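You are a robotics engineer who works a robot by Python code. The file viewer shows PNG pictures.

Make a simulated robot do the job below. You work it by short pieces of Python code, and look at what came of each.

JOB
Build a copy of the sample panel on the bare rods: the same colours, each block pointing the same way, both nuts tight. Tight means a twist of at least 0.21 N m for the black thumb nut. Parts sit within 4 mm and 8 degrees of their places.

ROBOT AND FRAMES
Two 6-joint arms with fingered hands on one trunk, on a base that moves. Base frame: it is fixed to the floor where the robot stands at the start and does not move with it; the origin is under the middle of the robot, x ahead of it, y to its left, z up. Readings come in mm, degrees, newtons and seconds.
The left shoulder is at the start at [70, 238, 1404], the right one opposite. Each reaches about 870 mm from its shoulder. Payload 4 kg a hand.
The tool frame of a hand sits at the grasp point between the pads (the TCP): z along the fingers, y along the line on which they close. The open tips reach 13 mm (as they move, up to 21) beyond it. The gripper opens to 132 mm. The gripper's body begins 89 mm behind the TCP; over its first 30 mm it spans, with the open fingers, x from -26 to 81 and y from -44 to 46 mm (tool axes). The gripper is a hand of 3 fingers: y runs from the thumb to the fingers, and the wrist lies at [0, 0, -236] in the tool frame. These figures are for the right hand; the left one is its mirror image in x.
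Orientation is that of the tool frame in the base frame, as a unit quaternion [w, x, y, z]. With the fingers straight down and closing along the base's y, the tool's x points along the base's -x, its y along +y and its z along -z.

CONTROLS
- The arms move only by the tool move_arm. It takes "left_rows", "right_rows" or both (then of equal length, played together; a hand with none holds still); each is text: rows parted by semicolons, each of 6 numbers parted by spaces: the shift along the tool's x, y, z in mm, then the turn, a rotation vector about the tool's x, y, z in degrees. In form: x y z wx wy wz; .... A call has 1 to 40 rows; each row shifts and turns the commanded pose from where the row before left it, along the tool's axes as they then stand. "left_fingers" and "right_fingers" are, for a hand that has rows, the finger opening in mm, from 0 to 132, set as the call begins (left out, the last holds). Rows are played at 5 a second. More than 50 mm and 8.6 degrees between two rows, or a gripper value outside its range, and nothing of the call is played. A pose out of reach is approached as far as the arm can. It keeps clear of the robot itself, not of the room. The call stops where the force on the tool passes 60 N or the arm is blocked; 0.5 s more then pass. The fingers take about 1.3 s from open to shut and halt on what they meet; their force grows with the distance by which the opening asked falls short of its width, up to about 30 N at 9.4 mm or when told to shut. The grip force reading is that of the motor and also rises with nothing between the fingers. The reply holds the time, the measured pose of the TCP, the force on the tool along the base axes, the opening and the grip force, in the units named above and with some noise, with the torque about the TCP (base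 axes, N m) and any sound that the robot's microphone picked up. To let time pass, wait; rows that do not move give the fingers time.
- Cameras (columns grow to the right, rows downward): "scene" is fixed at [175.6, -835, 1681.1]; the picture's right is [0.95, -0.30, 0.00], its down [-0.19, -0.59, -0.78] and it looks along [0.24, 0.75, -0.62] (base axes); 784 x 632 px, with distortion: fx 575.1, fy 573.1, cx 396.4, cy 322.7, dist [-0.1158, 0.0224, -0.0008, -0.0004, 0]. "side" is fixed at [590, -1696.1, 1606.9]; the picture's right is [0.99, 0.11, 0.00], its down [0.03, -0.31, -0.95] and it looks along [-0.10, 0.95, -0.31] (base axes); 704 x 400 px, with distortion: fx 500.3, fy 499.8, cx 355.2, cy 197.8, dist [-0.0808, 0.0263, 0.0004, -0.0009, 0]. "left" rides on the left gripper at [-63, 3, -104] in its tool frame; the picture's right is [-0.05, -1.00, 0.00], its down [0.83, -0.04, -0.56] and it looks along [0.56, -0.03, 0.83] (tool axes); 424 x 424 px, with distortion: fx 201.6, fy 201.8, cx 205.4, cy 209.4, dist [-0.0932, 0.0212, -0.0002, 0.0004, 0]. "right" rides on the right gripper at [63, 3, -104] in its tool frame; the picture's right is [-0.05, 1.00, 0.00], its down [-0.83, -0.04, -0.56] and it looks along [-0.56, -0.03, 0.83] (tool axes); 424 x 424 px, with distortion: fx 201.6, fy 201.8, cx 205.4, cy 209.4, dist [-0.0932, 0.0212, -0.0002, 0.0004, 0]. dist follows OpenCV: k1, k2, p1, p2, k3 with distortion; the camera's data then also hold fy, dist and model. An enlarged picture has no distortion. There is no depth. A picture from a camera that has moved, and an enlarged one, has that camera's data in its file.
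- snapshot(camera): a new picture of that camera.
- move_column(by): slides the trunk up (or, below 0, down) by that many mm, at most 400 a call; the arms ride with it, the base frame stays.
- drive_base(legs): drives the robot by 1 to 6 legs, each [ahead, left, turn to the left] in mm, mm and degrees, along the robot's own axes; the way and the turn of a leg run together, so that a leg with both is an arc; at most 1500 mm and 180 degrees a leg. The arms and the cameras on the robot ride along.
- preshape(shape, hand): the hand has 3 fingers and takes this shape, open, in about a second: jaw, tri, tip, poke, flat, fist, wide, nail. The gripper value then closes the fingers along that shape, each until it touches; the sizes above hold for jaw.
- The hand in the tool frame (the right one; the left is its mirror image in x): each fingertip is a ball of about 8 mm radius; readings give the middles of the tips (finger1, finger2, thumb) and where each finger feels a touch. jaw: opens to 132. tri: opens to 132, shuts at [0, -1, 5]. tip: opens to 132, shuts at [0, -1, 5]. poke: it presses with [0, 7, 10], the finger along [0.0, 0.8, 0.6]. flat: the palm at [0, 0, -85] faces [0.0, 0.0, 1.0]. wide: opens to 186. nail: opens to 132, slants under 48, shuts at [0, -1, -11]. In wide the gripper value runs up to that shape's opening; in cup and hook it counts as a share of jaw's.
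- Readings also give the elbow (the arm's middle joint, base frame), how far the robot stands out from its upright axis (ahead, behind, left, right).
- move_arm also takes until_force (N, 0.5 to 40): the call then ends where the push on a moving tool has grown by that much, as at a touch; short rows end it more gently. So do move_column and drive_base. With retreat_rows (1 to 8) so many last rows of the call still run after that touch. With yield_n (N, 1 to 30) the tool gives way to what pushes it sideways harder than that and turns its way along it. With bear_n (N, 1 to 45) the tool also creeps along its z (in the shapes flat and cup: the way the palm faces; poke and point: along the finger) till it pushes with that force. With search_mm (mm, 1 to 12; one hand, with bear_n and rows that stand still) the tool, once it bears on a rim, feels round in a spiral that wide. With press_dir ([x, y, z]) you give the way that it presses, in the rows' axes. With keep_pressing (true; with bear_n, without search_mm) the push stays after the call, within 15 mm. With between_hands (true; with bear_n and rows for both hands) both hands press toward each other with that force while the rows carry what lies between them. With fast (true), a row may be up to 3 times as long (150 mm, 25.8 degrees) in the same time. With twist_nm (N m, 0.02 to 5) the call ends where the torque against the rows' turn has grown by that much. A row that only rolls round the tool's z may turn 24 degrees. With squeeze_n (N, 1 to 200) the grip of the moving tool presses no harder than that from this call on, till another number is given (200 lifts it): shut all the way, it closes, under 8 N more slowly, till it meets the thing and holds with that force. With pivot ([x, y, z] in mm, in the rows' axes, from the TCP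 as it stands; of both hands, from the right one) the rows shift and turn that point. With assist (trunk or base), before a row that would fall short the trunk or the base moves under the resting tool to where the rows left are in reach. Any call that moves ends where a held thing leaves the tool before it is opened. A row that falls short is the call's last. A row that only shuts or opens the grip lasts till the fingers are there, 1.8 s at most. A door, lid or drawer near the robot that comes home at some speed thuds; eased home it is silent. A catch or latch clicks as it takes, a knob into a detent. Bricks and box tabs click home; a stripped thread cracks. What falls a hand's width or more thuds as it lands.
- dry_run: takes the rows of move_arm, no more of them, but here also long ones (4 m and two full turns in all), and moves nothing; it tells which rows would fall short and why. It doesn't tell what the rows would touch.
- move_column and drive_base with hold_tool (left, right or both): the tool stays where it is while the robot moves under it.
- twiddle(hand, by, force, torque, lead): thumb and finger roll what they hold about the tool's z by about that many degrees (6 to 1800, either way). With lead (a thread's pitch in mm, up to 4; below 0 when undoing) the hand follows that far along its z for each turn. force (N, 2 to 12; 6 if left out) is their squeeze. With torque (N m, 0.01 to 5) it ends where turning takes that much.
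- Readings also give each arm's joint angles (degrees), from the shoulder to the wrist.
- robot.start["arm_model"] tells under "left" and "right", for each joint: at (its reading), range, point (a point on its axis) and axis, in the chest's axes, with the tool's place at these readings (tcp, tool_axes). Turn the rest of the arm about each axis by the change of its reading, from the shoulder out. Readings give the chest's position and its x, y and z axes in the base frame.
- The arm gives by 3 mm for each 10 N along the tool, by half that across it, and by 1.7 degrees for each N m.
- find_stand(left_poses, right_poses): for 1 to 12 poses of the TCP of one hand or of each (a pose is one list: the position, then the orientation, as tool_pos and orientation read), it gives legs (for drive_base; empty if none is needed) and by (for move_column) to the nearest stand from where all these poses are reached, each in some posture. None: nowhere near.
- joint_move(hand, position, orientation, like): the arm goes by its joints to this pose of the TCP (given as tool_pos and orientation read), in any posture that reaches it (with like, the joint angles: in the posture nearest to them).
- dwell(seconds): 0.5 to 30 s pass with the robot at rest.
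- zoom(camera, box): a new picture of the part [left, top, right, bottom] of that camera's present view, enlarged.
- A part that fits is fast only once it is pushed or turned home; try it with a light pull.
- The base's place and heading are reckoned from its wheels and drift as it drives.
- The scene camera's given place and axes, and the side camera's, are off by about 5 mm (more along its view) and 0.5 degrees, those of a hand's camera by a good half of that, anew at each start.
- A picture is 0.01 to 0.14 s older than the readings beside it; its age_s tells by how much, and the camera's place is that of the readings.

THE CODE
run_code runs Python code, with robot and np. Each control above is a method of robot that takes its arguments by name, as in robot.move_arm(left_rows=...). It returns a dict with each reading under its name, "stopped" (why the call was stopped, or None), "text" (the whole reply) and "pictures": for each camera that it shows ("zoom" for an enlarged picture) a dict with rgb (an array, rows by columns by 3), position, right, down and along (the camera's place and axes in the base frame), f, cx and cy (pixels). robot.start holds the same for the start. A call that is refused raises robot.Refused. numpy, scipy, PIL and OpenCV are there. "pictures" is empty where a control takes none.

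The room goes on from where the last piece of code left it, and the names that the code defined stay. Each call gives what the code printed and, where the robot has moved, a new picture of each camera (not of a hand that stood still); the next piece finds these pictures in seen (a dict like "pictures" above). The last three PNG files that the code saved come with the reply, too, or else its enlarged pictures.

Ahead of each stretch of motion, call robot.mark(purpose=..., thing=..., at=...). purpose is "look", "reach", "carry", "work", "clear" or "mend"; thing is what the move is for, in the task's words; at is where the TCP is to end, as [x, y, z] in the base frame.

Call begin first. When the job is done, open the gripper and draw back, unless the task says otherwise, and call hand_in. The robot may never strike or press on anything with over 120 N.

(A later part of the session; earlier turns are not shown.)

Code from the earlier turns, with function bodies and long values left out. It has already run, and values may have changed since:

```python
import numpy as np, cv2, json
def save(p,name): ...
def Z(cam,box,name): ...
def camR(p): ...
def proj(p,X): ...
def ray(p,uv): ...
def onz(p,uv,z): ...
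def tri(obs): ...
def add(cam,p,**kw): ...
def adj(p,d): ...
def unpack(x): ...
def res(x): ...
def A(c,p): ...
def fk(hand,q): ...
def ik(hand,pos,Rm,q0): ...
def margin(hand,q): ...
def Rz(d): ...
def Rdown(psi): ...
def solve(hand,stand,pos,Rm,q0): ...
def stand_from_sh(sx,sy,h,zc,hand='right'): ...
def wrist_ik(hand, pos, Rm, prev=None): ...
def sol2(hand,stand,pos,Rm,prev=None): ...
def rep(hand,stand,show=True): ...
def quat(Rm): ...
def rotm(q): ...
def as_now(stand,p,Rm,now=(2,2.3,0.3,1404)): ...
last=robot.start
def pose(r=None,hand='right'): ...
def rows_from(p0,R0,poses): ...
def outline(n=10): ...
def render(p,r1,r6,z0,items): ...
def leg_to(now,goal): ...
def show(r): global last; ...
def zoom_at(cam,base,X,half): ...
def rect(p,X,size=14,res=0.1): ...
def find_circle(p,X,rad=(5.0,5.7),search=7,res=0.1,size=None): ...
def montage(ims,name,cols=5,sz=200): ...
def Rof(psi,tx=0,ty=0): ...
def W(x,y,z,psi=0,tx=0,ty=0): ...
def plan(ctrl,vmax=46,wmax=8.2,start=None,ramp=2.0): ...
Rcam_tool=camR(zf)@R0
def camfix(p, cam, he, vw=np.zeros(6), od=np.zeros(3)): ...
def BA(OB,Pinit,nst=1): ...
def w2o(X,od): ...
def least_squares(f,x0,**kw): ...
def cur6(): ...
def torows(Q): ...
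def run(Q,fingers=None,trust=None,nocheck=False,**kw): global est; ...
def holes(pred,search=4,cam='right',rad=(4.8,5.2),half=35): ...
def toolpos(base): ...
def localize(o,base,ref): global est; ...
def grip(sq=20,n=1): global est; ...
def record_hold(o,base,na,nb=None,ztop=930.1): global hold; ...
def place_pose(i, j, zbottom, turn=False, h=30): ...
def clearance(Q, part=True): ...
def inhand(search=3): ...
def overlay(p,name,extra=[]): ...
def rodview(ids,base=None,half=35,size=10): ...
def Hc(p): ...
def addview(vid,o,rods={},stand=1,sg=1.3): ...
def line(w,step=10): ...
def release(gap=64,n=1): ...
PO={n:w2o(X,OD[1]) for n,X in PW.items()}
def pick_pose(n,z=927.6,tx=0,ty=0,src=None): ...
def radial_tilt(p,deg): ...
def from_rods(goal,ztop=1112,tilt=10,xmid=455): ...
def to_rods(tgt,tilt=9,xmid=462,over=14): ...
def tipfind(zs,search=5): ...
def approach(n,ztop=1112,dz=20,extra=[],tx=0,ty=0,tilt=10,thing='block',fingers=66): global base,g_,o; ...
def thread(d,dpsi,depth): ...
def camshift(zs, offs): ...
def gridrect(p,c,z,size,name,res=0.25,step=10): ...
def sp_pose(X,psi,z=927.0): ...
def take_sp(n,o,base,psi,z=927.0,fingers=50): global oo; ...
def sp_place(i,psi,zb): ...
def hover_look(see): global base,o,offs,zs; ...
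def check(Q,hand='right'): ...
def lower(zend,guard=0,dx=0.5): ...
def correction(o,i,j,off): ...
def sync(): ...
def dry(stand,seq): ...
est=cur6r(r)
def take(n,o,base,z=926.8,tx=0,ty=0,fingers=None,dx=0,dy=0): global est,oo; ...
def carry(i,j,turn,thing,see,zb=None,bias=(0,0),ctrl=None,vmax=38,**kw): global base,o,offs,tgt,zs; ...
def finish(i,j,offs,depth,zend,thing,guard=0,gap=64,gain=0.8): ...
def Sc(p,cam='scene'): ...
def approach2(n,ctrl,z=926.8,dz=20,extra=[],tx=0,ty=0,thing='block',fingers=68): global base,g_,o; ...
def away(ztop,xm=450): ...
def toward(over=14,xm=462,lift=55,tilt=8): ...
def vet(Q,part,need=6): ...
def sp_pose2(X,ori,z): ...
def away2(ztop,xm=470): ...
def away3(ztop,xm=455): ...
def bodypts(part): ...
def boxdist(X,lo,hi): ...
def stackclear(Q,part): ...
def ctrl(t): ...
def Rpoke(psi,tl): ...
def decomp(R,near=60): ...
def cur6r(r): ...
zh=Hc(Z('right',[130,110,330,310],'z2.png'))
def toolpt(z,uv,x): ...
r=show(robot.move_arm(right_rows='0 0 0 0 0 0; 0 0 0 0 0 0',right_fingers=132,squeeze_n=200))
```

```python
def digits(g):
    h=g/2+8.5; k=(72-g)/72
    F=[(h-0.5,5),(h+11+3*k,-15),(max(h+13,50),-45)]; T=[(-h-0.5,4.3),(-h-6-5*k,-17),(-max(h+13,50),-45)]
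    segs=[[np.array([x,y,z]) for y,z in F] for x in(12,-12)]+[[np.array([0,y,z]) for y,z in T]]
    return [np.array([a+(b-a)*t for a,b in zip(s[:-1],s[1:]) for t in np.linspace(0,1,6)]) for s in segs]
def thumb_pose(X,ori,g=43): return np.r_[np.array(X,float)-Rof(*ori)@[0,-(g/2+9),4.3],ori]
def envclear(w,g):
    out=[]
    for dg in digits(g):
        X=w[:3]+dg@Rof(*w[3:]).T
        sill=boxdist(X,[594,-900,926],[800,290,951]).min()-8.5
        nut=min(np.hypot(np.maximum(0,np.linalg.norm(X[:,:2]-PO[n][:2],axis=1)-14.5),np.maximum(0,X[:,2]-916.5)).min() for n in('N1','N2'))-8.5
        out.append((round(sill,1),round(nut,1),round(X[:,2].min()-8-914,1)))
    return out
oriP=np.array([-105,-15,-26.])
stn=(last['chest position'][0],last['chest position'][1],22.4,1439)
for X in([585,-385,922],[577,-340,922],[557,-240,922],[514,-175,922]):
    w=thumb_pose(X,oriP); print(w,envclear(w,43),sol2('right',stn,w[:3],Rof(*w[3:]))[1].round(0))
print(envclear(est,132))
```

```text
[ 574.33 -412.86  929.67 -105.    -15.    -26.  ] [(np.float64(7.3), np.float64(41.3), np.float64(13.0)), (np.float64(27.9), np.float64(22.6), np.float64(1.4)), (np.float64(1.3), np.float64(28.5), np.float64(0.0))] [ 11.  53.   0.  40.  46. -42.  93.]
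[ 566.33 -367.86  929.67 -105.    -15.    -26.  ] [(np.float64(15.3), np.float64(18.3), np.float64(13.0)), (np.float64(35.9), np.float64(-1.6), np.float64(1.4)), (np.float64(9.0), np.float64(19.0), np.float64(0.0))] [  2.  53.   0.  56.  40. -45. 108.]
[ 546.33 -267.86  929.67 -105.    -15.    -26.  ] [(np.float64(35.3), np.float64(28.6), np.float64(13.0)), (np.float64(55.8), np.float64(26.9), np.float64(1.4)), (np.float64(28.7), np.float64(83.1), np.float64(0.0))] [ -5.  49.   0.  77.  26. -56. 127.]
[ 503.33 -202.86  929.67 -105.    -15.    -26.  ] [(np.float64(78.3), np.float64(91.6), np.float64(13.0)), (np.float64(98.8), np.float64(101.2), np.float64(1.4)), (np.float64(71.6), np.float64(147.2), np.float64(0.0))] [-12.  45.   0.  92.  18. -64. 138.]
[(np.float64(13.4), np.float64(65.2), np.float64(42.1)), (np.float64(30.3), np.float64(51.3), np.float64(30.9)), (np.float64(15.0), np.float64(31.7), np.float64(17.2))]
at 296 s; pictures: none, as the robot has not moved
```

```python
oriP=np.array([-103,-18,-25.]); G=62
for X in([585,-385,922],[577,-340,922],[572,-310,922],[557,-240,922],[514,-175,922]):
    w=thumb_pose(X,oriP,G); ec=envclear(w,G); print(w,np.array(ec).tolist(),sol2('right',stn,w[:3],Rof(*w[3:]))[1].round(0)); assert min(e[1] for e in ec)>3
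robot.mark(purpose='reach',thing='wooden bar under the sill',at=[574,-421,933])
r=show(robot.preshape(shape='jaw',hand='right')); print(r['right_fingertips'],r['right_finger_gap'])
est[:3]=[566,-384.4,952.5]
w=thumb_pose([581,-385,931],oriP,G); m=w.copy(); m[2]=est[2]+4; m[0]=est[0]; m[1]=est[1]-15
Q=plan([m,w],vmax=9,wmax=3,ramp=1.5); print([min(min(e[:2]) for e in envclear(q_,gq)) for q_,gq in zip(Q,np.maximum(G,132-20*np.arange(len(Q))))])
r=run(Q,fingers=G,trust=1); print(r['right_fingertips'],est[:3]+Rof(*est[3:])@r['right_fingertips'][2])
zsd=Z('side',[375,255,415,300],'z1.png'); zh=Hc(Z('right',[70,120,230,280],'z2.png'))
```

```text
[ 572.44 -421.41  933.62 -103.    -18.    -25.  ] [[11.1, 54.7, 20.7], [31.9, 39.4, 9.4], [1.3, 28.5, 0.0]] [ 11.  53.   0.  41.  41. -43.  94.]
[ 564.44 -376.41  933.62 -103.    -18.    -25.  ] [[19.1, 24.3, 20.7], [39.9, 6.4, 9.4], [9.0, 19.0, 0.0]] [  2.  53.   0.  56.  36. -47. 109.]
[ 559.44 -346.41  933.62 -103.    -18.    -25.  ] [[24.1, 21.4, 20.7], [44.9, 6.8, 9.4], [13.9, 27.1, 0.0]] [ -1.  52.   0.  64.  32. -50. 115.]
[ 544.44 -276.41  933.62 -103.    -18.    -25.  ] [[39.1, 21.6, 20.7], [59.9, 14.8, 9.4], [28.7, 83.1, 0.0]] [ -5.  48.   0.  77.  23. -58. 126.]
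[ 501.44 -211.41  933.62 -103.    -18.    -25.  ] [[82.1, 78.7, 20.7], [102.9, 87.7, 9.4], [71.6, 147.2, 0.0]] [-11.  45.   0.  92.  16. -67. 135.]
t 297.0 stop None | pos [566.1, -384.2, 952.2] F [0.6, 0.2, 0.7] T [0.01, -0.03, 0.01] gap 130.5 grip 0.0 q [-4.2, 60.3, 0.0, 55.3, 62.1, -41.1, 84.0] chest 1439.0
[[11.9, 70.5, 6.2], [-12.0, 69.9, 5.4], [0.3, -71.1, 5.7]] 130.5
[np.float64(13.8), np.float64(12.3), np.float64(10.9), np.float64(10.3), np.float64(9.3), np.float64(7.4), np.float64(5.7), np.float64(4.8), np.float64(4.5)]
t 299.2 stop None | pos [568.9, -420.1, 943.4] F [0.5, -0.6, 1.2] T [-0.01, 0.02, 0.01] gap 61.6 grip 0.0 q [5.1, 55.7, 0.0, 47.1, 44.4, -43.8, 98.0] chest 1439.0
    off [0.46 1.31 0.78 0.15 0.39 0.15]
[[12.9, 38.6, 5.5], [-12.4, 38.0, 5.6], [-0.2, -40.1, 4.5]] [ 580.94 -384.94  930.71]
at 299 s; pictures: scene, right, side, z1.png, z2.png
```

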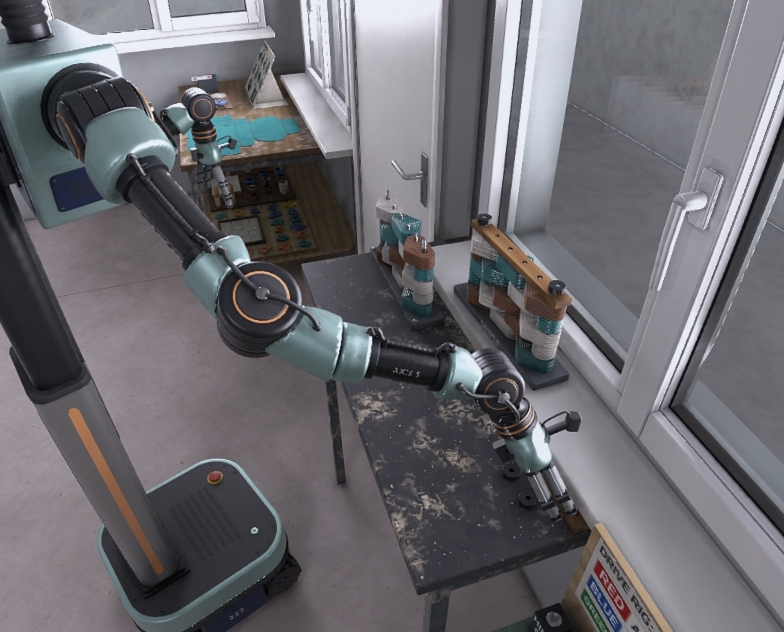

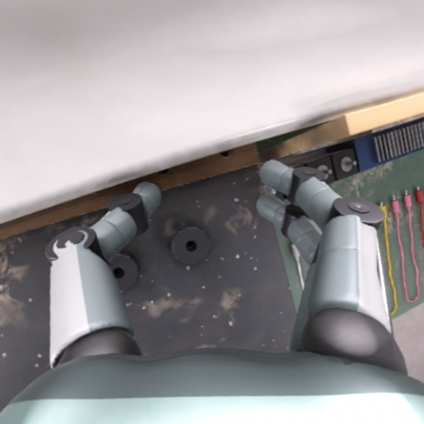

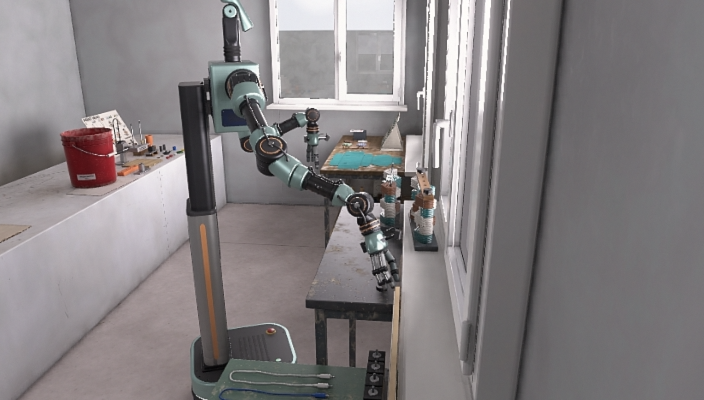

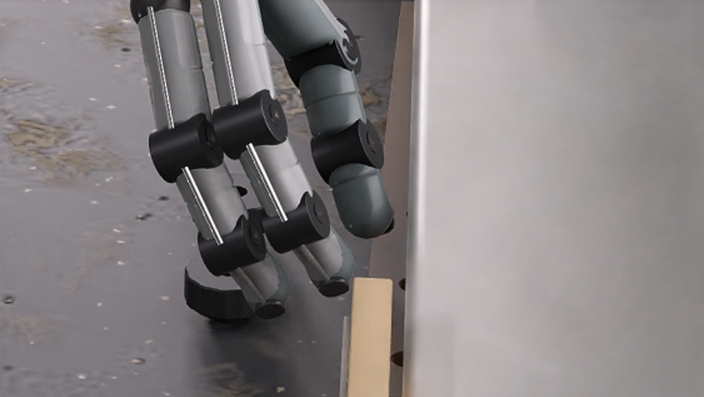

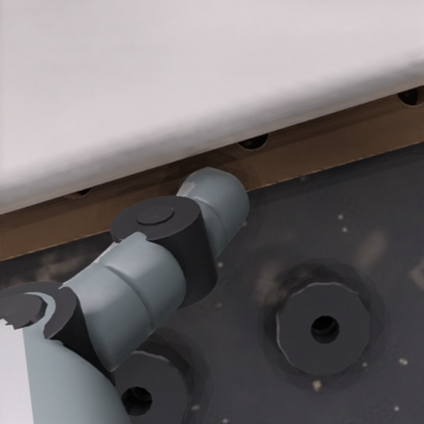

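```python
w=est.copy(); w[:3]+=[4.8,0,-8.0]; m=est.copy(); m[:3]+=[2,0,-3.5]; m2=est.copy(); m2[:3]+=[4.2,0,-6]
r=run(np.array([m,m2,w]),until_force=2.5,trust=1)
robot.mark(purpose='work',thing='draw the bar out from under the sill',at=[501,-211,934])
def drag(deltas,n=4):
    global est
    pd=[float(v) for v in Rof(*est[3:]).T@[0,0,-1.]]
    Q=[]; w=est.copy()
    for d in deltas: w=w+[d[0],d[1],0,0,0,0]; Q.append(w)
    r=run(np.array(Q),trust=1,bear_n=n,press_dir=pd); est[2]=r['right_tool_pos'][2]; return r
if not r['stopped'] or r['right_ft_force'][2]>1:
    r=drag([(0,0),(0,0),(0,0),(-0.8,4),(-1.5,8),(-1.9,11),(-1.9,11),(-1.4,8),(-0.5,3)])
    print([l for l in r['text'].split('\n') if not l.startswith(('left','time','trunk','robot','stands','chest'))])
zb1=Sc(Z('scene',[480,380,600,545],'z1.png')); zsd=Z('side',[365,245,415,300],'z2.png')
```

```text
t 300.6 stop stopped in row 3 (right hand): the force on the tool changed by as much as was asked; the commanded pose now lies on the row's line, as far along as the tool got | pos [573.5, -420.5, 936.5] F [-1.3, 0.2, 1.1] T [0.06, 0.0, 0.04] gap 61.4 grip 0.1 q [9.0, 53.9, 0.0, 42.7, 43.3, -42.9, 94.7] chest 1439.0
    right_touch [None, None, [-1.9, -44.6, 13.8]]
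    off [0.26 0.91 1.88 0.27 0.4  0.02]
t 302.8 stop None | pos [566.7, -375.2, 931.7] F [-0.8, -0.3, 0.8] T [0.06, -0.02, 0.03] gap 62.1 grip 0.0 q [0.7, 53.7, 0.0, 57.0, 37.2, -46.7, 109.0] chest 1439.0
    right_touch [None, None, [3.2, -45.3, 13.0]]
    off [ 1.2  0.3 -4.8  0.   0.   0. ]
['right_tool_pos: [566.7, -375.2, 931.7]', 'right_orientation: [0.127, 0.959, -0.107, 0.231]', 'right_ft_force: [-0.8, -0.3, 0.8]', 'right_torque: [0.06, -0.02, 0.03]', 'right_finger_gap: 62.1', 'right_grip_force: 0.0', 'right_shape: jaw', 'right_fingertips: [[12.9, 38.6, 5.5], [-12.4, 38.0, 5.6], [0.0, -40.7, 4.2]]', 'right_touch: [-, -, [3.2, -45.3, 13.0]]', 'right_joint angles: [0.7, 53.7, 0.0, 57.0, 37.2, -46.7, 109.0]', 'right_elbow: [173.1, -255.8, 1249.8]', "right joints allow a turn about the tool's z of: [60.0, -280.0]"]
at 303 s; pictures: scene, right, side, z1.png, z2.png
```

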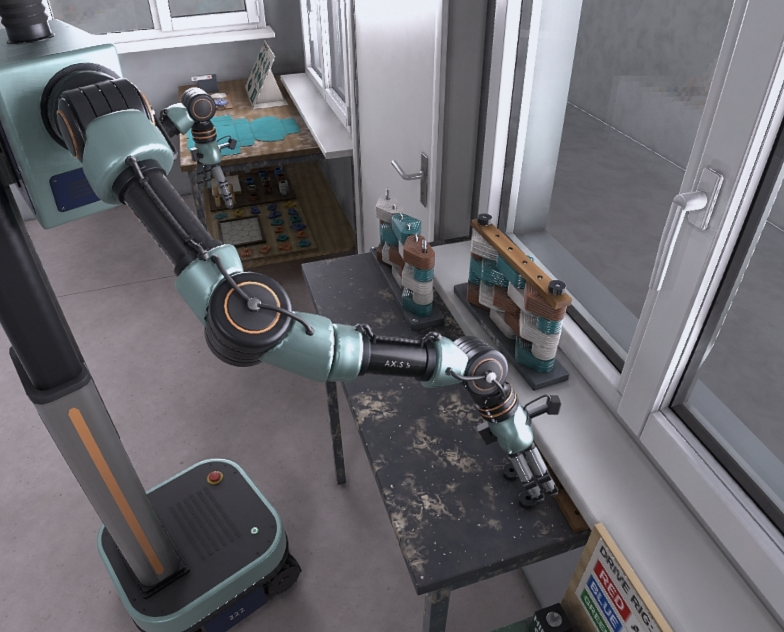

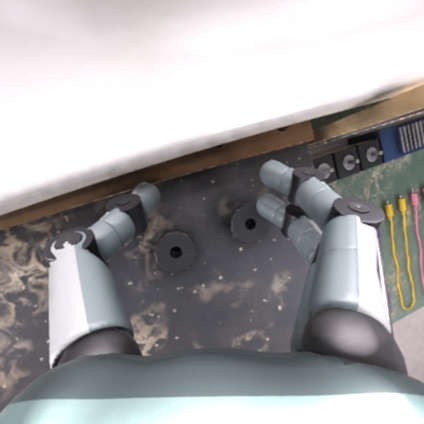

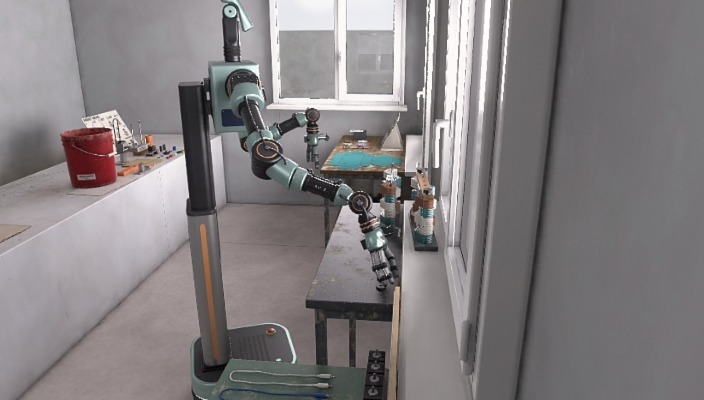

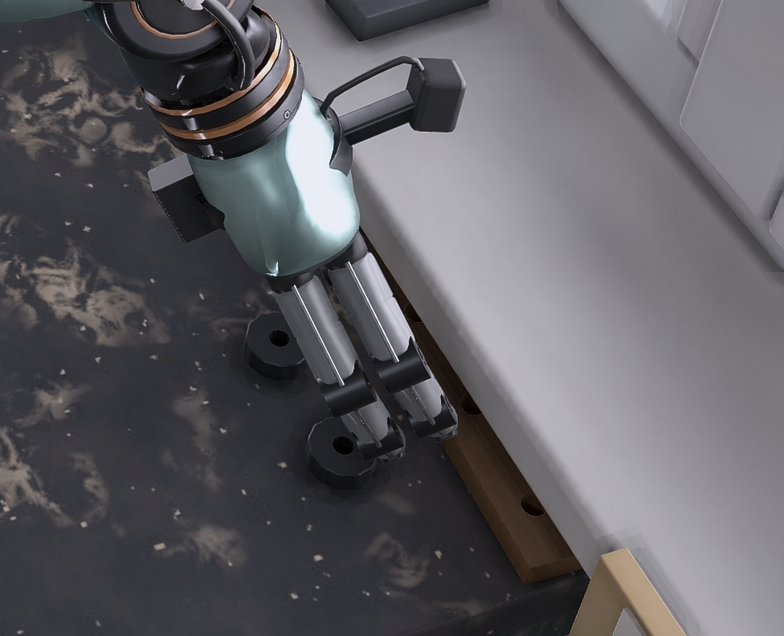

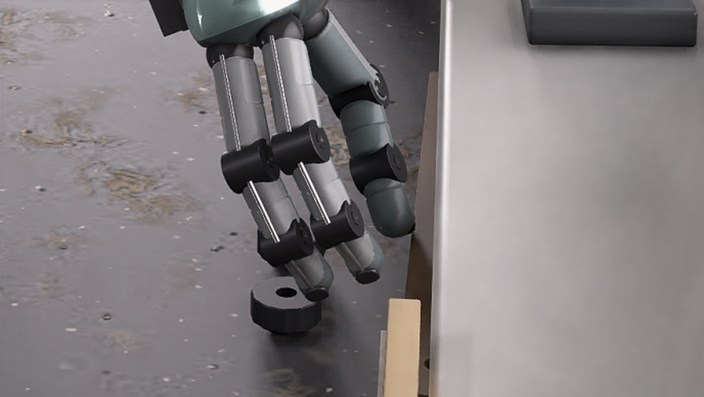

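```python
for zc in(1390,1360,1340):
    stn=(last['chest position'][0],last['chest position'][1],22.4,zc)
    print(zc,[sol2('right',stn,p,Rdown(0))[1].round(0)[[0,1,3,5]] for p in([485,-415,909],[470,-415,932],[457,-270,909],[412,-205,909],[412,-205,940],[530,-114,914])])
for n,X in dict(h6=[597,-448.5,914],h5=[598.6,-398.5,914]).items():
    Y,uv,rr,v=find_circle(zb1,X,search=3,rad=(5,5.4)); print(n,Y)
print(onz(zb1,(533,505),914),onz(zb1,(532,567),914))
```

```text
1390 [array([ 26.,  57.,  24., -74.]), array([  8.,  64.,  42., -76.]), array([ -9.,  63.,  76., -75.]), array([-62., 113.,  94., -27.]), array([-30.,  81.,  98., -62.]), array([ 19.,  36.,  72., -94.])]
1360 [array([ 17.,  62.,  36., -78.]), array([  2.,  69.,  48., -77.]), array([-14.,  70.,  80., -73.]), array([-29.,  80.,  98., -63.]), array([-33.,  90.,  99., -59.]), array([ 19.,  38.,  76., -98.])]
1340 [array([ 13.,  64.,  41., -80.]), array([ -2.,  73.,  51., -77.]), array([-18.,  76.,  83., -71.]), array([-35.,  90.,  99., -57.]), array([-30.,  90.,  99., -64.]), array([  19.,   39.,   79., -100.])]
h6 [ 597.7 -448.3  914. ]
h5 [ 596.1  -399.35  914.  ]
[ 597.77 -448.46  914.  ] [ 582.19 -472.6   914.  ]
at 303 s; pictures: none, as the robot has not moved
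```

```python
import inspect
print(est)
for c in ['scene','side','right']:
    r=robot.snapshot(camera=c)
    from PIL import Image
    Image.fromarray(r['pictures'][c]['rgb']).save(f'/tmp/{c}.png')
print(r['text'])
```

```text
[ 565.5  -375.5   931.7  -102.73  -17.6   -24.98]
taken
at 303 s; pictures: scene.png, side.png, right.png
```

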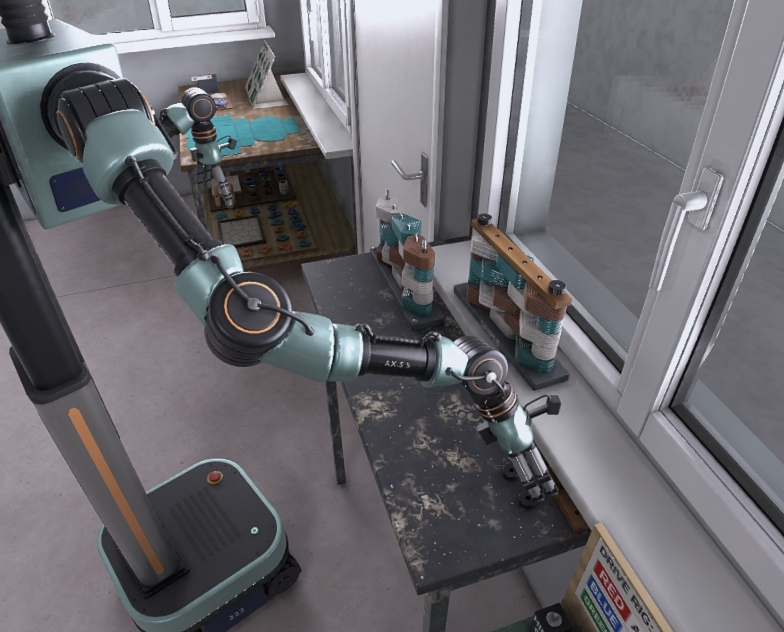

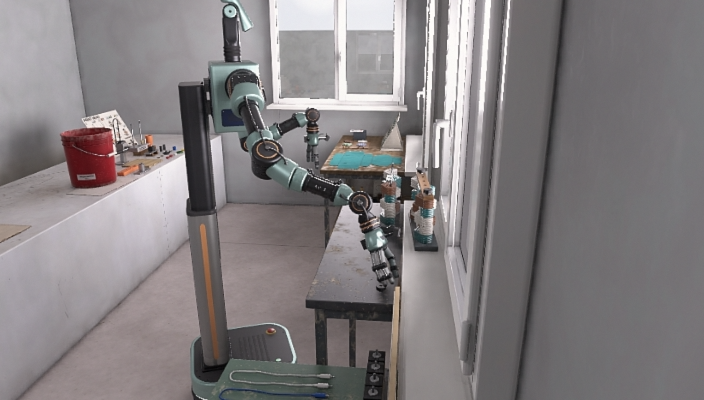

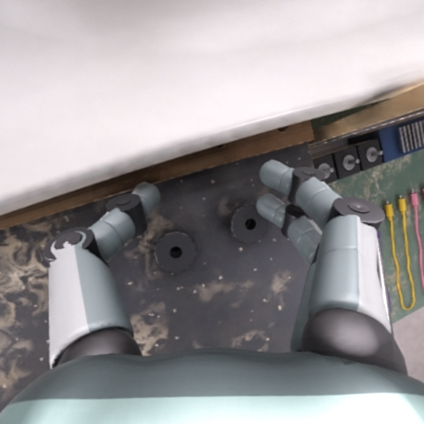

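```python
a=Z('scene',[430,380,630,580],'/tmp/a.png')
b=Z('side',[340,220,440,320],'/tmp/b.png')
c=Z('right',[0,60,424,300],'/tmp/c.png')
```

```text
at 303 s; pictures: a.png, b.png, c.png
```

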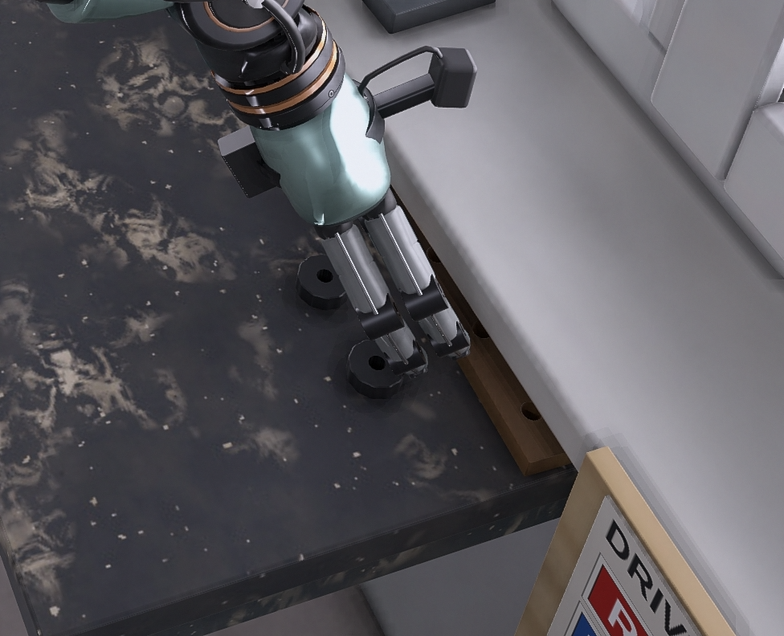

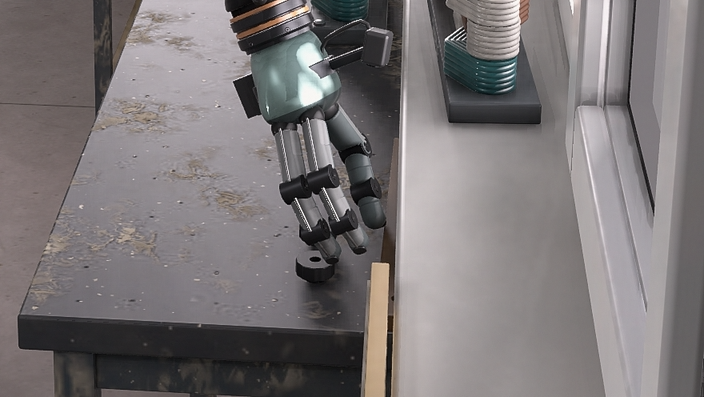

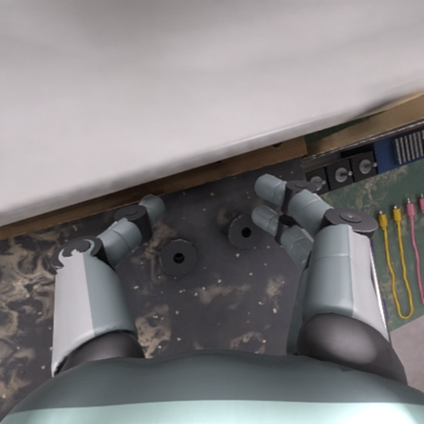

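```python
print(last['chest position'],last['chest axes'],last['right_joint angles'])
cp=last['chest position']
for zc in [1380,1390,1400,1410]:
    print('zc',zc)
    for p in [(485,-405,909),(485,-395,909),(457,-255,909),(440,-215,909),(420,-185,909),(412,-250,909),(535,-105,914)]:
        try:
            s=sol2('right',(cp[0],cp[1],22.4,zc),np.array(p,float),Rof(0))
            print('  ',p,s)
        except Exception as e: print('  ',p,'ERR',e)
```

```text
[-111.0, 161.0, 1439.0] [[0.9217, 0.388, -0.0017], [-0.388, 0.9217, 0.0008], [0.0018, -0.0001, 1.0]] [0.7, 53.7, 0.0, 57.0, 37.2, -46.7, 109.0]
zc 1380
   (485, -405, 909) (np.float64(32.618511932854325), array([ 17.43,  59.25,   0.  ,  34.62,  57.38, -76.71, -24.23]), np.float64(6.530195052011316e-14))
   (485, -395, 909) (np.float64(37.29796461140018), array([ 13.92,  59.71,   0.  ,  39.3 ,  59.32, -77.  , -20.91]), np.float64(3.6581224731518153e-13))
   (457, -255, 909) (np.float64(39.26708845393889), array([ -9.94,  63.56,   0.  ,  79.72,  65.58, -75.73,  12.89]), np.float64(2.0532737688626053e-13))
   (440, -215, 909) (np.float64(38.856759565750984), array([-13.3 ,  63.31,   0.  ,  88.53,  63.65, -76.14,  21.03]), np.float64(2.6281377092295144e-13))
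   (420, -185, 909) (np.float64(38.996124490966466), array([-16.74,  63.51,   0.  ,  95.8 ,  62.12, -76.  ,  27.74]), np.float64(3.70303793905332e-13))
   (412, -250, 909) (np.float64(32.99770152883871), array([-33.  ,  80.58,   0.  ,  90.68,  80.17, -57.21,  23.18]), np.float64(1.9535577487947316e-13))
   (535, -105, 914) (np.float64(19.433848857182163), array([ 20.31,  34.9 ,   0.  ,  72.19,  32.62, -95.57,  12.27]), np.float64(3.3829183004655516e-13))
zc 1390
   (485, -405, 909) (np.float64(29.02150607515632), array([ 20.06,  57.83,   0.  ,  31.02,  55.18, -75.5 , -26.14]), np.float64(3.493905186789067e-13))
   (485, -395, 909) (np.float64(34.32798434869015), array([ 16.05,  58.29,   0.  ,  36.33,  57.39, -76.01, -22.55]), np.float64(2.450395045405287e-13))
   (457, -255, 909) (np.float64(39.09064903658385), array([ -8.77,  61.49,   0.  ,  78.26,  63.62, -75.91,  11.77]), np.float64(2.6815272254783795e-13))
   (440, -215, 909) (np.float64(38.48560091934359), array([-12.21,  61.03,   0.  ,  87.14,  61.63, -76.51,  19.82]), np.float64(3.0638960792880475e-13))
   (420, -185, 909) (np.float64(38.38389849743979), array([-15.67,  60.97,   0.  ,  94.44,  60.  , -76.62,  26.38]), np.float64(1.7158067119926672e-13))
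   (412, -250, 909) (np.float64(37.46989106799763), array([-28.53,  74.89,   0.  ,  89.31,  75.28, -61.39,  21.62]), np.float64(1.0669203998900908e-13))
   (535, -105, 914) (np.float64(20.841979375492574), array([ 20.3 ,  34.23,   0.  ,  70.67,  31.93, -94.16,  11.64]), np.float64(4.768006704668856e-13))
zc 1400
   (485, -405, 909) (np.float64(24.462693562645757), array([ 23.41,  56.38,   0.  ,  26.46,  52.64, -73.95, -28.49]), np.float64(4.1666021809290935e-13))
   (485, -395, 909) (np.float64(30.844825433162708), array([ 18.52,  56.87,   0.  ,  32.84,  55.33, -74.83, -24.41]), np.float64(2.8310158553882195e-13))
   (457, -255, 909) (np.float64(39.071461718244215), array([ -7.65,  59.54,   0.  ,  76.73,  61.78, -75.93,  10.62]), np.float64(3.9050718965309546e-13))
   (440, -215, 909) (np.float64(38.30242971708442), array([-11.2 ,  58.91,   0.  ,  85.69,  59.74, -76.7 ,  18.6 ]), np.float64(2.2249249646383587e-13))
   (420, -185, 909) (np.float64(38.00623610618803), array([-14.69,  58.63,   0.  ,  93.03,  58.02, -76.99,  25.04]), np.float64(2.1390155359298727e-13))
   (412, -250, 909) (np.float64(40.438720165132274), array([-25.56,  70.8 ,   0.  ,  87.87,  71.8 , -63.85,  20.14]), np.float64(3.1583663619272543e-13))
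   (535, -105, 914) (np.float64(22.280959681257922), array([ 20.35,  33.55,   0.  ,  69.07,  31.25, -92.72,  11.  ]), np.float64(2.9945217253135266e-13))
zc 1410
   (485, -405, 909) (np.float64(17.56235239074579), array([ 28.62,  54.83,   0.  ,  19.56,  49.08, -71.65, -31.86]), np.float64(4.5938986006704e-13))
   (485, -395, 909) (np.float64(26.55338044050149), array([ 21.57,  55.44,   0.  ,  28.55,  53.03, -73.37, -26.64]), np.float64(2.474104521313694e-13))
   (457, -255, 909) (np.float64(39.19088952360392), array([ -6.56,  57.69,   0.  ,  75.12,  60.05, -75.81,   9.45]), np.float64(1.8151180490640964e-13))
   (440, -215, 909) (np.float64(38.28052229308705), array([-10.24,  56.91,   0.  ,  84.17,  57.96, -76.72,  17.37]), np.float64(3.48575546058268e-13))
   (420, -185, 909) (np.float64(37.82377307797228), array([-13.78,  56.45,   0.  ,  91.55,  56.18, -77.18,  23.71]), np.float64(1.883356187169745e-13))
   (412, -250, 909) (np.float64(42.77035041912277), array([-23.23,  67.42,   0.  ,  86.36,  68.94, -65.52,  18.69]), np.float64(3.523411327995563e-13))
   (535, -105, 914) (np.float64(23.754264385555484), array([ 20.47,  32.88,   0.  ,  67.37,  30.58, -91.25,  10.34]), np.float64(2.1391112145375475e-13))
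at 303 s; pictures: none, as the robot has not moved
```

```python
Q=plan([W(556,-378,958,-101,-17,-24),W(515,-388,990,-65,-9,-13),W(476,-400,988,0,0,0)])
print(len(Q),check(Q))
robot.mark(purpose='mend',thing='wooden bar',at=[476,-400,943])
r=run(Q,fingers=132)
r=robot.preshape(shape='wide',hand='right'); show(r); print(r['right_fingertips'])
```

```text
16 [(57, 4, 0), (59, 4, 0), (60, 4, 0), (60, 1, 0), (59, 1, 0), (58, 6, 0), (56, 6, 0), (54, 6, 0), (52, 6, 0), (50, 6, 0), (48, 6, 0), (45, 6, 0), (43, 6, 0), (41, 6, 0), (39, 6, 0), (38, 6, 0)]
t 306.4 stop None | pos [476.6, -400.4, 988.5] F [-0.6, -0.5, 1.2] T [0.0, -0.01, 0.0] gap 131.2 grip 0.2 q [2.6, 66.0, 0.0, 48.0, 69.6, -76.1, -15.8] chest 1439.0
    off [ 0.6  -0.4   0.5  -0.32 -0.32  0.16]
t 307.3 stop None | pos [476.6, -400.7, 988.8] F [0.4, 0.3, 0.4] T [-0.02, -0.02, -0.01] gap 186.0 grip 0.1 q [2.6, 66.0, 0.0, 48.1, 69.6, -76.1, -15.6] chest 1439.0
[[12.0, 102.1, -12.3], [-11.3, 101.4, -11.4], [0.2, -102.1, -15.0]]
at 307 s; pictures: scene, right, side
```

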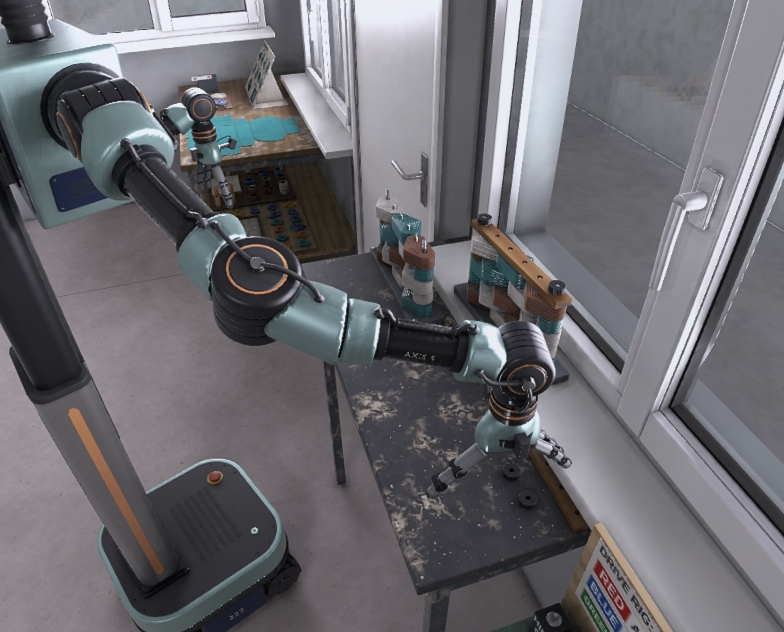

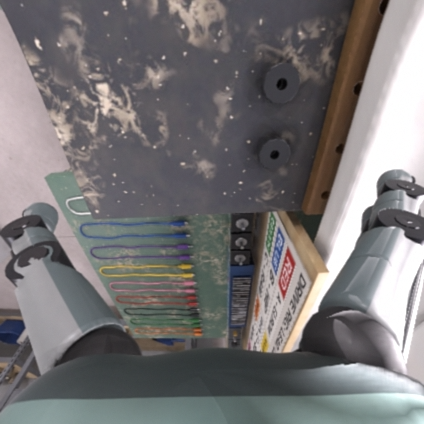

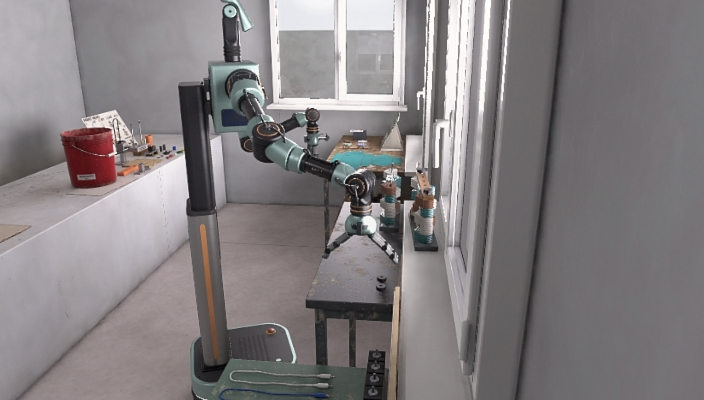

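```python
b=Z('side',[350,205,420,305],'/tmp/b.png')
c=Z('right',[240,0,424,230],'/tmp/c.png')
p=Hc(c)
gridrect(p,(575,-400),914,90,'/tmp/g.png')
```

```text
at 307 s; pictures: b.png, c.png, g.png
```

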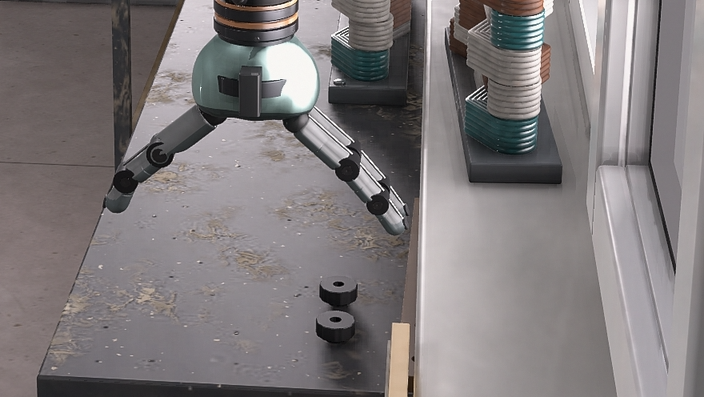

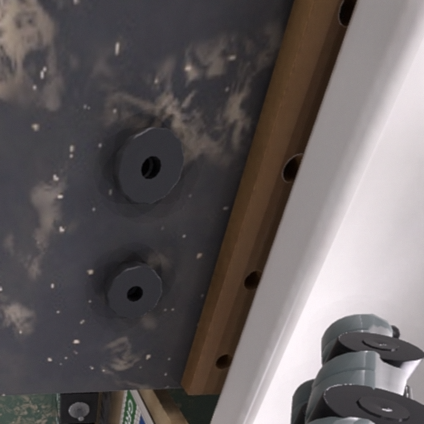

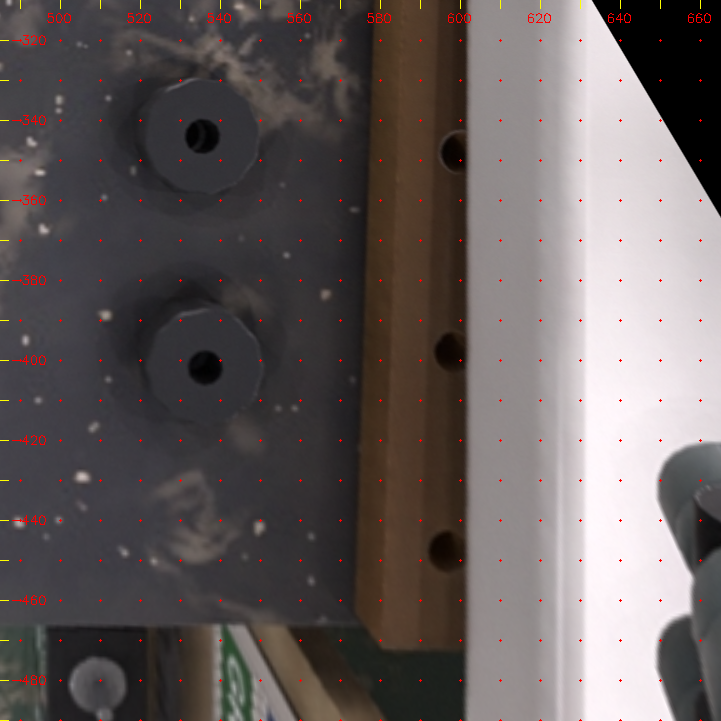

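```python
robot.mark(purpose='reach',thing='wooden bar',at=[483,-420,910])
r=robot.move_column(by=-59); show(r); est[2]-=59
Q=plan([W(477,-412,921,0,0,0),W(481.8,-420,913.5,0,0,0)],vmax=14,ramp=1)
print(len(Q),check(Q))
r=run(Q,until_force=4)
print(r['right_fingertips'])
b=Z('side',[378,255,412,300],'/tmp/b.png')
c=Z('right',[324,130,424,260],'/tmp/c.png')
a=Z('scene',[520,460,600,540],'/tmp/a.png')
```

```text
t 308.6 stop None | pos [476.5, -400.3, 929.9] F [0.2, 0.9, 0.2] T [-0.01, -0.01, 0.01] gap 184.4 grip 0.0 q [2.4, 66.1, 0.0, 48.1, 69.7, -76.0, -15.6] chest 1381.0
3 [(38, 6, 0), (33, 4, 0), (28, 4, 0)]
t 310.1 stop None | pos [482.5, -419.5, 911.9] F [-0.1, -0.6, -0.7] T [-0.04, 0.01, -0.03] gap 184.4 grip 0.1 q [17.3, 60.8, 0.0, 32.1, 58.8, -76.1, -26.3] chest 1380.1
    off [ 0.7   0.5  -1.6  -0.4  -0.32  0.  ]
[[11.8, 100.0, -11.1], [-11.7, 101.8, -13.1], [0.3, -102.8, -16.4]]
at 310 s; pictures: scene, right, left, side, b.png, c.png, a.png
```

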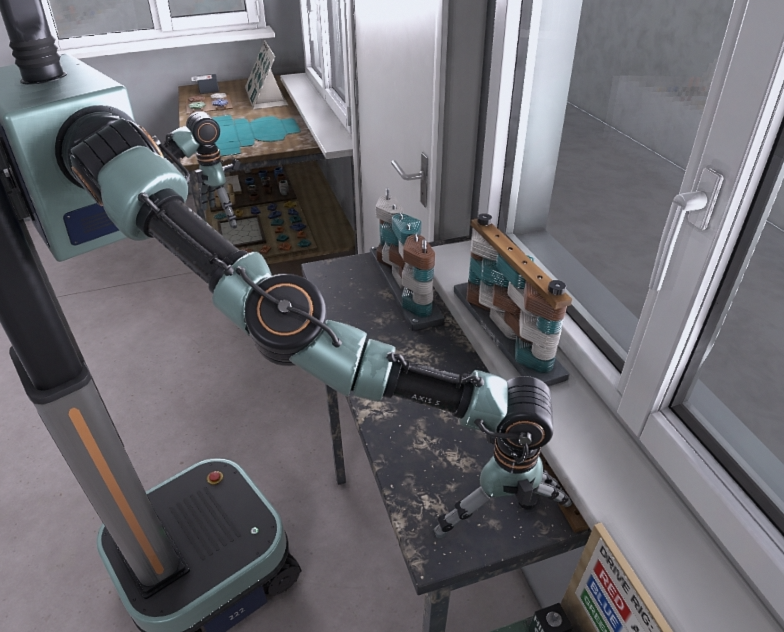

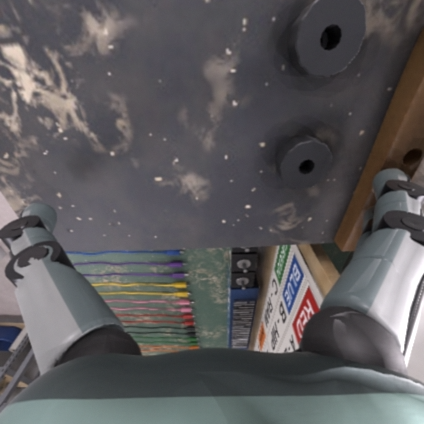

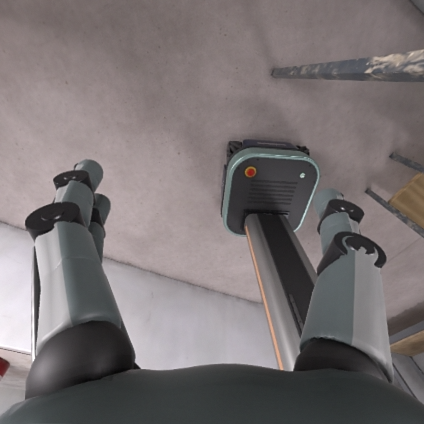

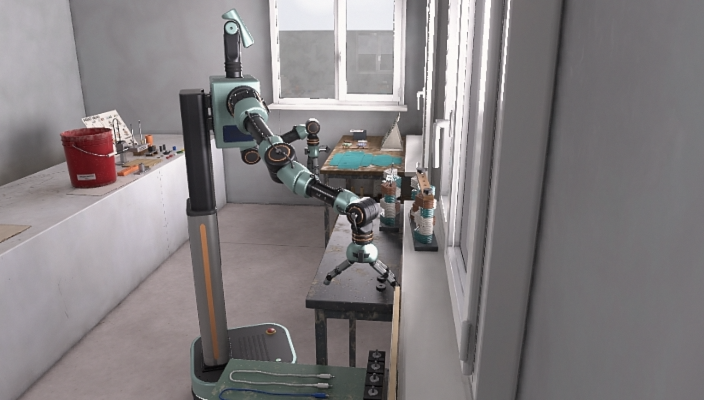

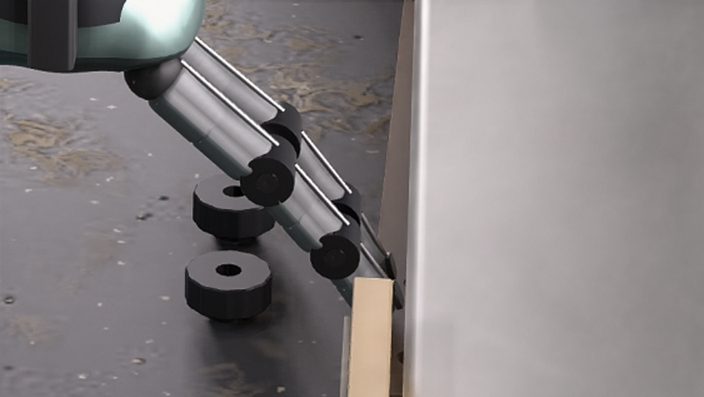

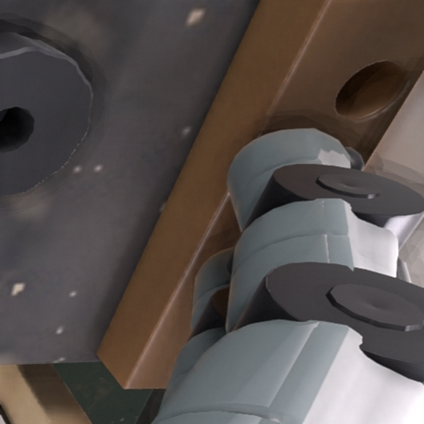

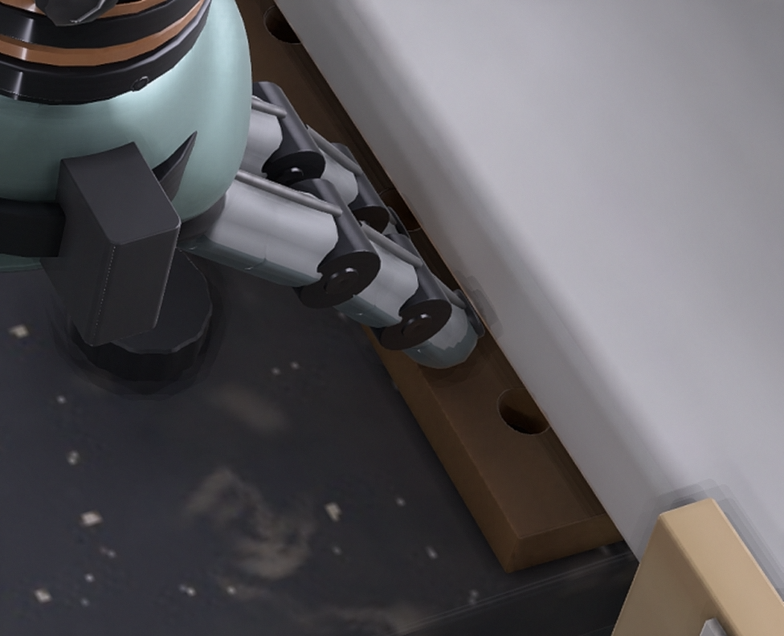

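```python
p=Hc(c)
for uv in [(125,386),(200,240),(325,5),(280,85)]: print('top edge',onz(p,uv,914))
for uv in [(97,353),(260,3)]: print('bottom edge',onz(p,uv,900))
print('hole',onz(p,(371,90),914))
for uv in [(423,75),(366,162)]: print('sill low edge',onz(p,uv,926))
tp=np.array(last['right_tool_pos']); R=Rof(*est[3:])
for t in [(12,102,-12.5),(-12,102,-12.5)]:
    X=tp+R@np.array(t); print(X,proj(p,X),proj(p,X-[0,0,8]))
print(est)
```

```text
top edge [ 582.06 -472.21  914.  ]
top edge [ 583.04 -429.44  914.  ]
top edge [ 584.79 -383.72  914.  ]
top edge [ 583.85 -396.98  914.  ]
bottom edge [ 583.33 -474.3   900.  ]
bottom edge [ 585.94 -386.18  900.  ]
hole [ 600.32 -398.77  914.  ]
sill low edge [ 593.78 -392.08  926.  ]
sill low edge [ 593.28 -406.77  926.  ]
[ 584.52 -407.66  924.38] [[301.81 165.28]] [[265.89 146.53]]
[ 584.48 -431.66  924.42] [[239.47 277.88]] [[210.8  255.11]]
[ 481.98 -419.88  913.1    -0.1    -0.08    0.  ]
at 310 s; pictures: none, as the robot has not moved
```

```python
robot.mark(purpose='work',thing='wooden bar',at=[456,-272,909])
r=run(np.array([W(483.2,-420,911,0,0,0),W(484,-420,909,0,0,0)]),until_force=3,trust=1)
r=drag([(0,0)]*6,n=4)
print(r['right_fingertips']); print(r['text'])
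b=Z('side',[378,255,412,300],'/tmp/b.png')
c=Z('right',[324,130,424,260],'/tmp/c.png')
a=Z('scene',[520,460,600,540],'/tmp/a.png')
```

```text
t 311.0 stop None | pos [484.6, -421.0, 909.0] F [-0.3, -0.6, -0.2] T [0.0, -0.05, 0.01] gap 185.2 grip 0.0 q [20.6, 59.8, 0.0, 28.4, 56.8, -75.7, -29.1] chest 1379.1
    off [ 0.6  -1.    0.    0.16  0.41 -0.08]
t 312.7 stop None | pos [485.1, -420.2, 905.6] F [-1.5, 0.1, 2.8] T [-0.01, -0.31, 0.07] gap 186.1 grip 0.0 q [22.0, 59.3, 0.0, 26.4, 56.1, -74.5, -30.4] chest 1380.2
    right_touch [[11.1, 102.3, -7.2], [-12.0, 104.7, -8.0], None]
    off [ 1.1  -0.2  -3.4   0.32  0.08 -0.73]
[[11.9, 102.0, -12.9], [-11.7, 101.8, -13.1], [0.3, -102.8, -16.4]]
time: 312.7
left_tool_pos: [150.5, 626.1, 960.4]
left_orientation: [0.0, -0.198, 0.98, -0.001]
left_ft_force: [0.3, 0.4, 1.0]
left_mean force: [0.0, -0.02, 0.17]
left_torque: [0.0, -0.01, -0.01]
left_finger_gap: 131.9
left_grip_force: 0.0
left_shape: jaw
left_fingertips: [[-11.3, 73.3, 5.5], [12.3, 74.6, 4.8], [0.0, -74.3, 4.1]]
left_joint angles: [5.1, 22.5, 0.0, 111.7, 24.9, -115.0, 99.0]
left_elbow: [-138.4, 542.2, 1088.1]
right_tool_pos: [485.1, -420.2, 905.6]
right_orientation: [0.004, 0.705, 0.709, 0.005]
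right_ft_force: [-1.5, 0.1, 2.8]
right_mean force: [-0.33, 0.26, 3.0]
right_torque: [-0.01, -0.31, 0.07]
right_finger_gap: 186.1
right_grip_force: 0.0
right_shape: wide
right_fingertips: [[11.9, 102.0, -12.9], [-11.7, 101.8, -13.1], [0.3, -102.8, -16.4]]
right_touch: [[11.1, 102.3, -7.2], [-12.0, 104.7, -8.0], -]
right_joint angles: [22.0, 59.3, 0.0, 26.4, 56.1, -74.5, -30.4]
right_elbow: [230.5, -249.6, 1240.1]
right joints allow a turn about the tool's z of: [200.0, -140.0]
trunk travel left (down, up): [-826.0, 114.0]
robot x, y, heading: [-112.6, 162.7, 22.7]
stands out: [511.0, 266.0, 425.0, 830.0]
chest position: [-112.1, 161.4, 1380.2]
chest axes: [[0.9217, 0.3879, -0.0012], [-0.3879, 0.9217, 0.0002], [0.0012, 0.0003, 1.0]]
at 313 s; pictures: scene, right, side, b.png, c.png, a.png
```

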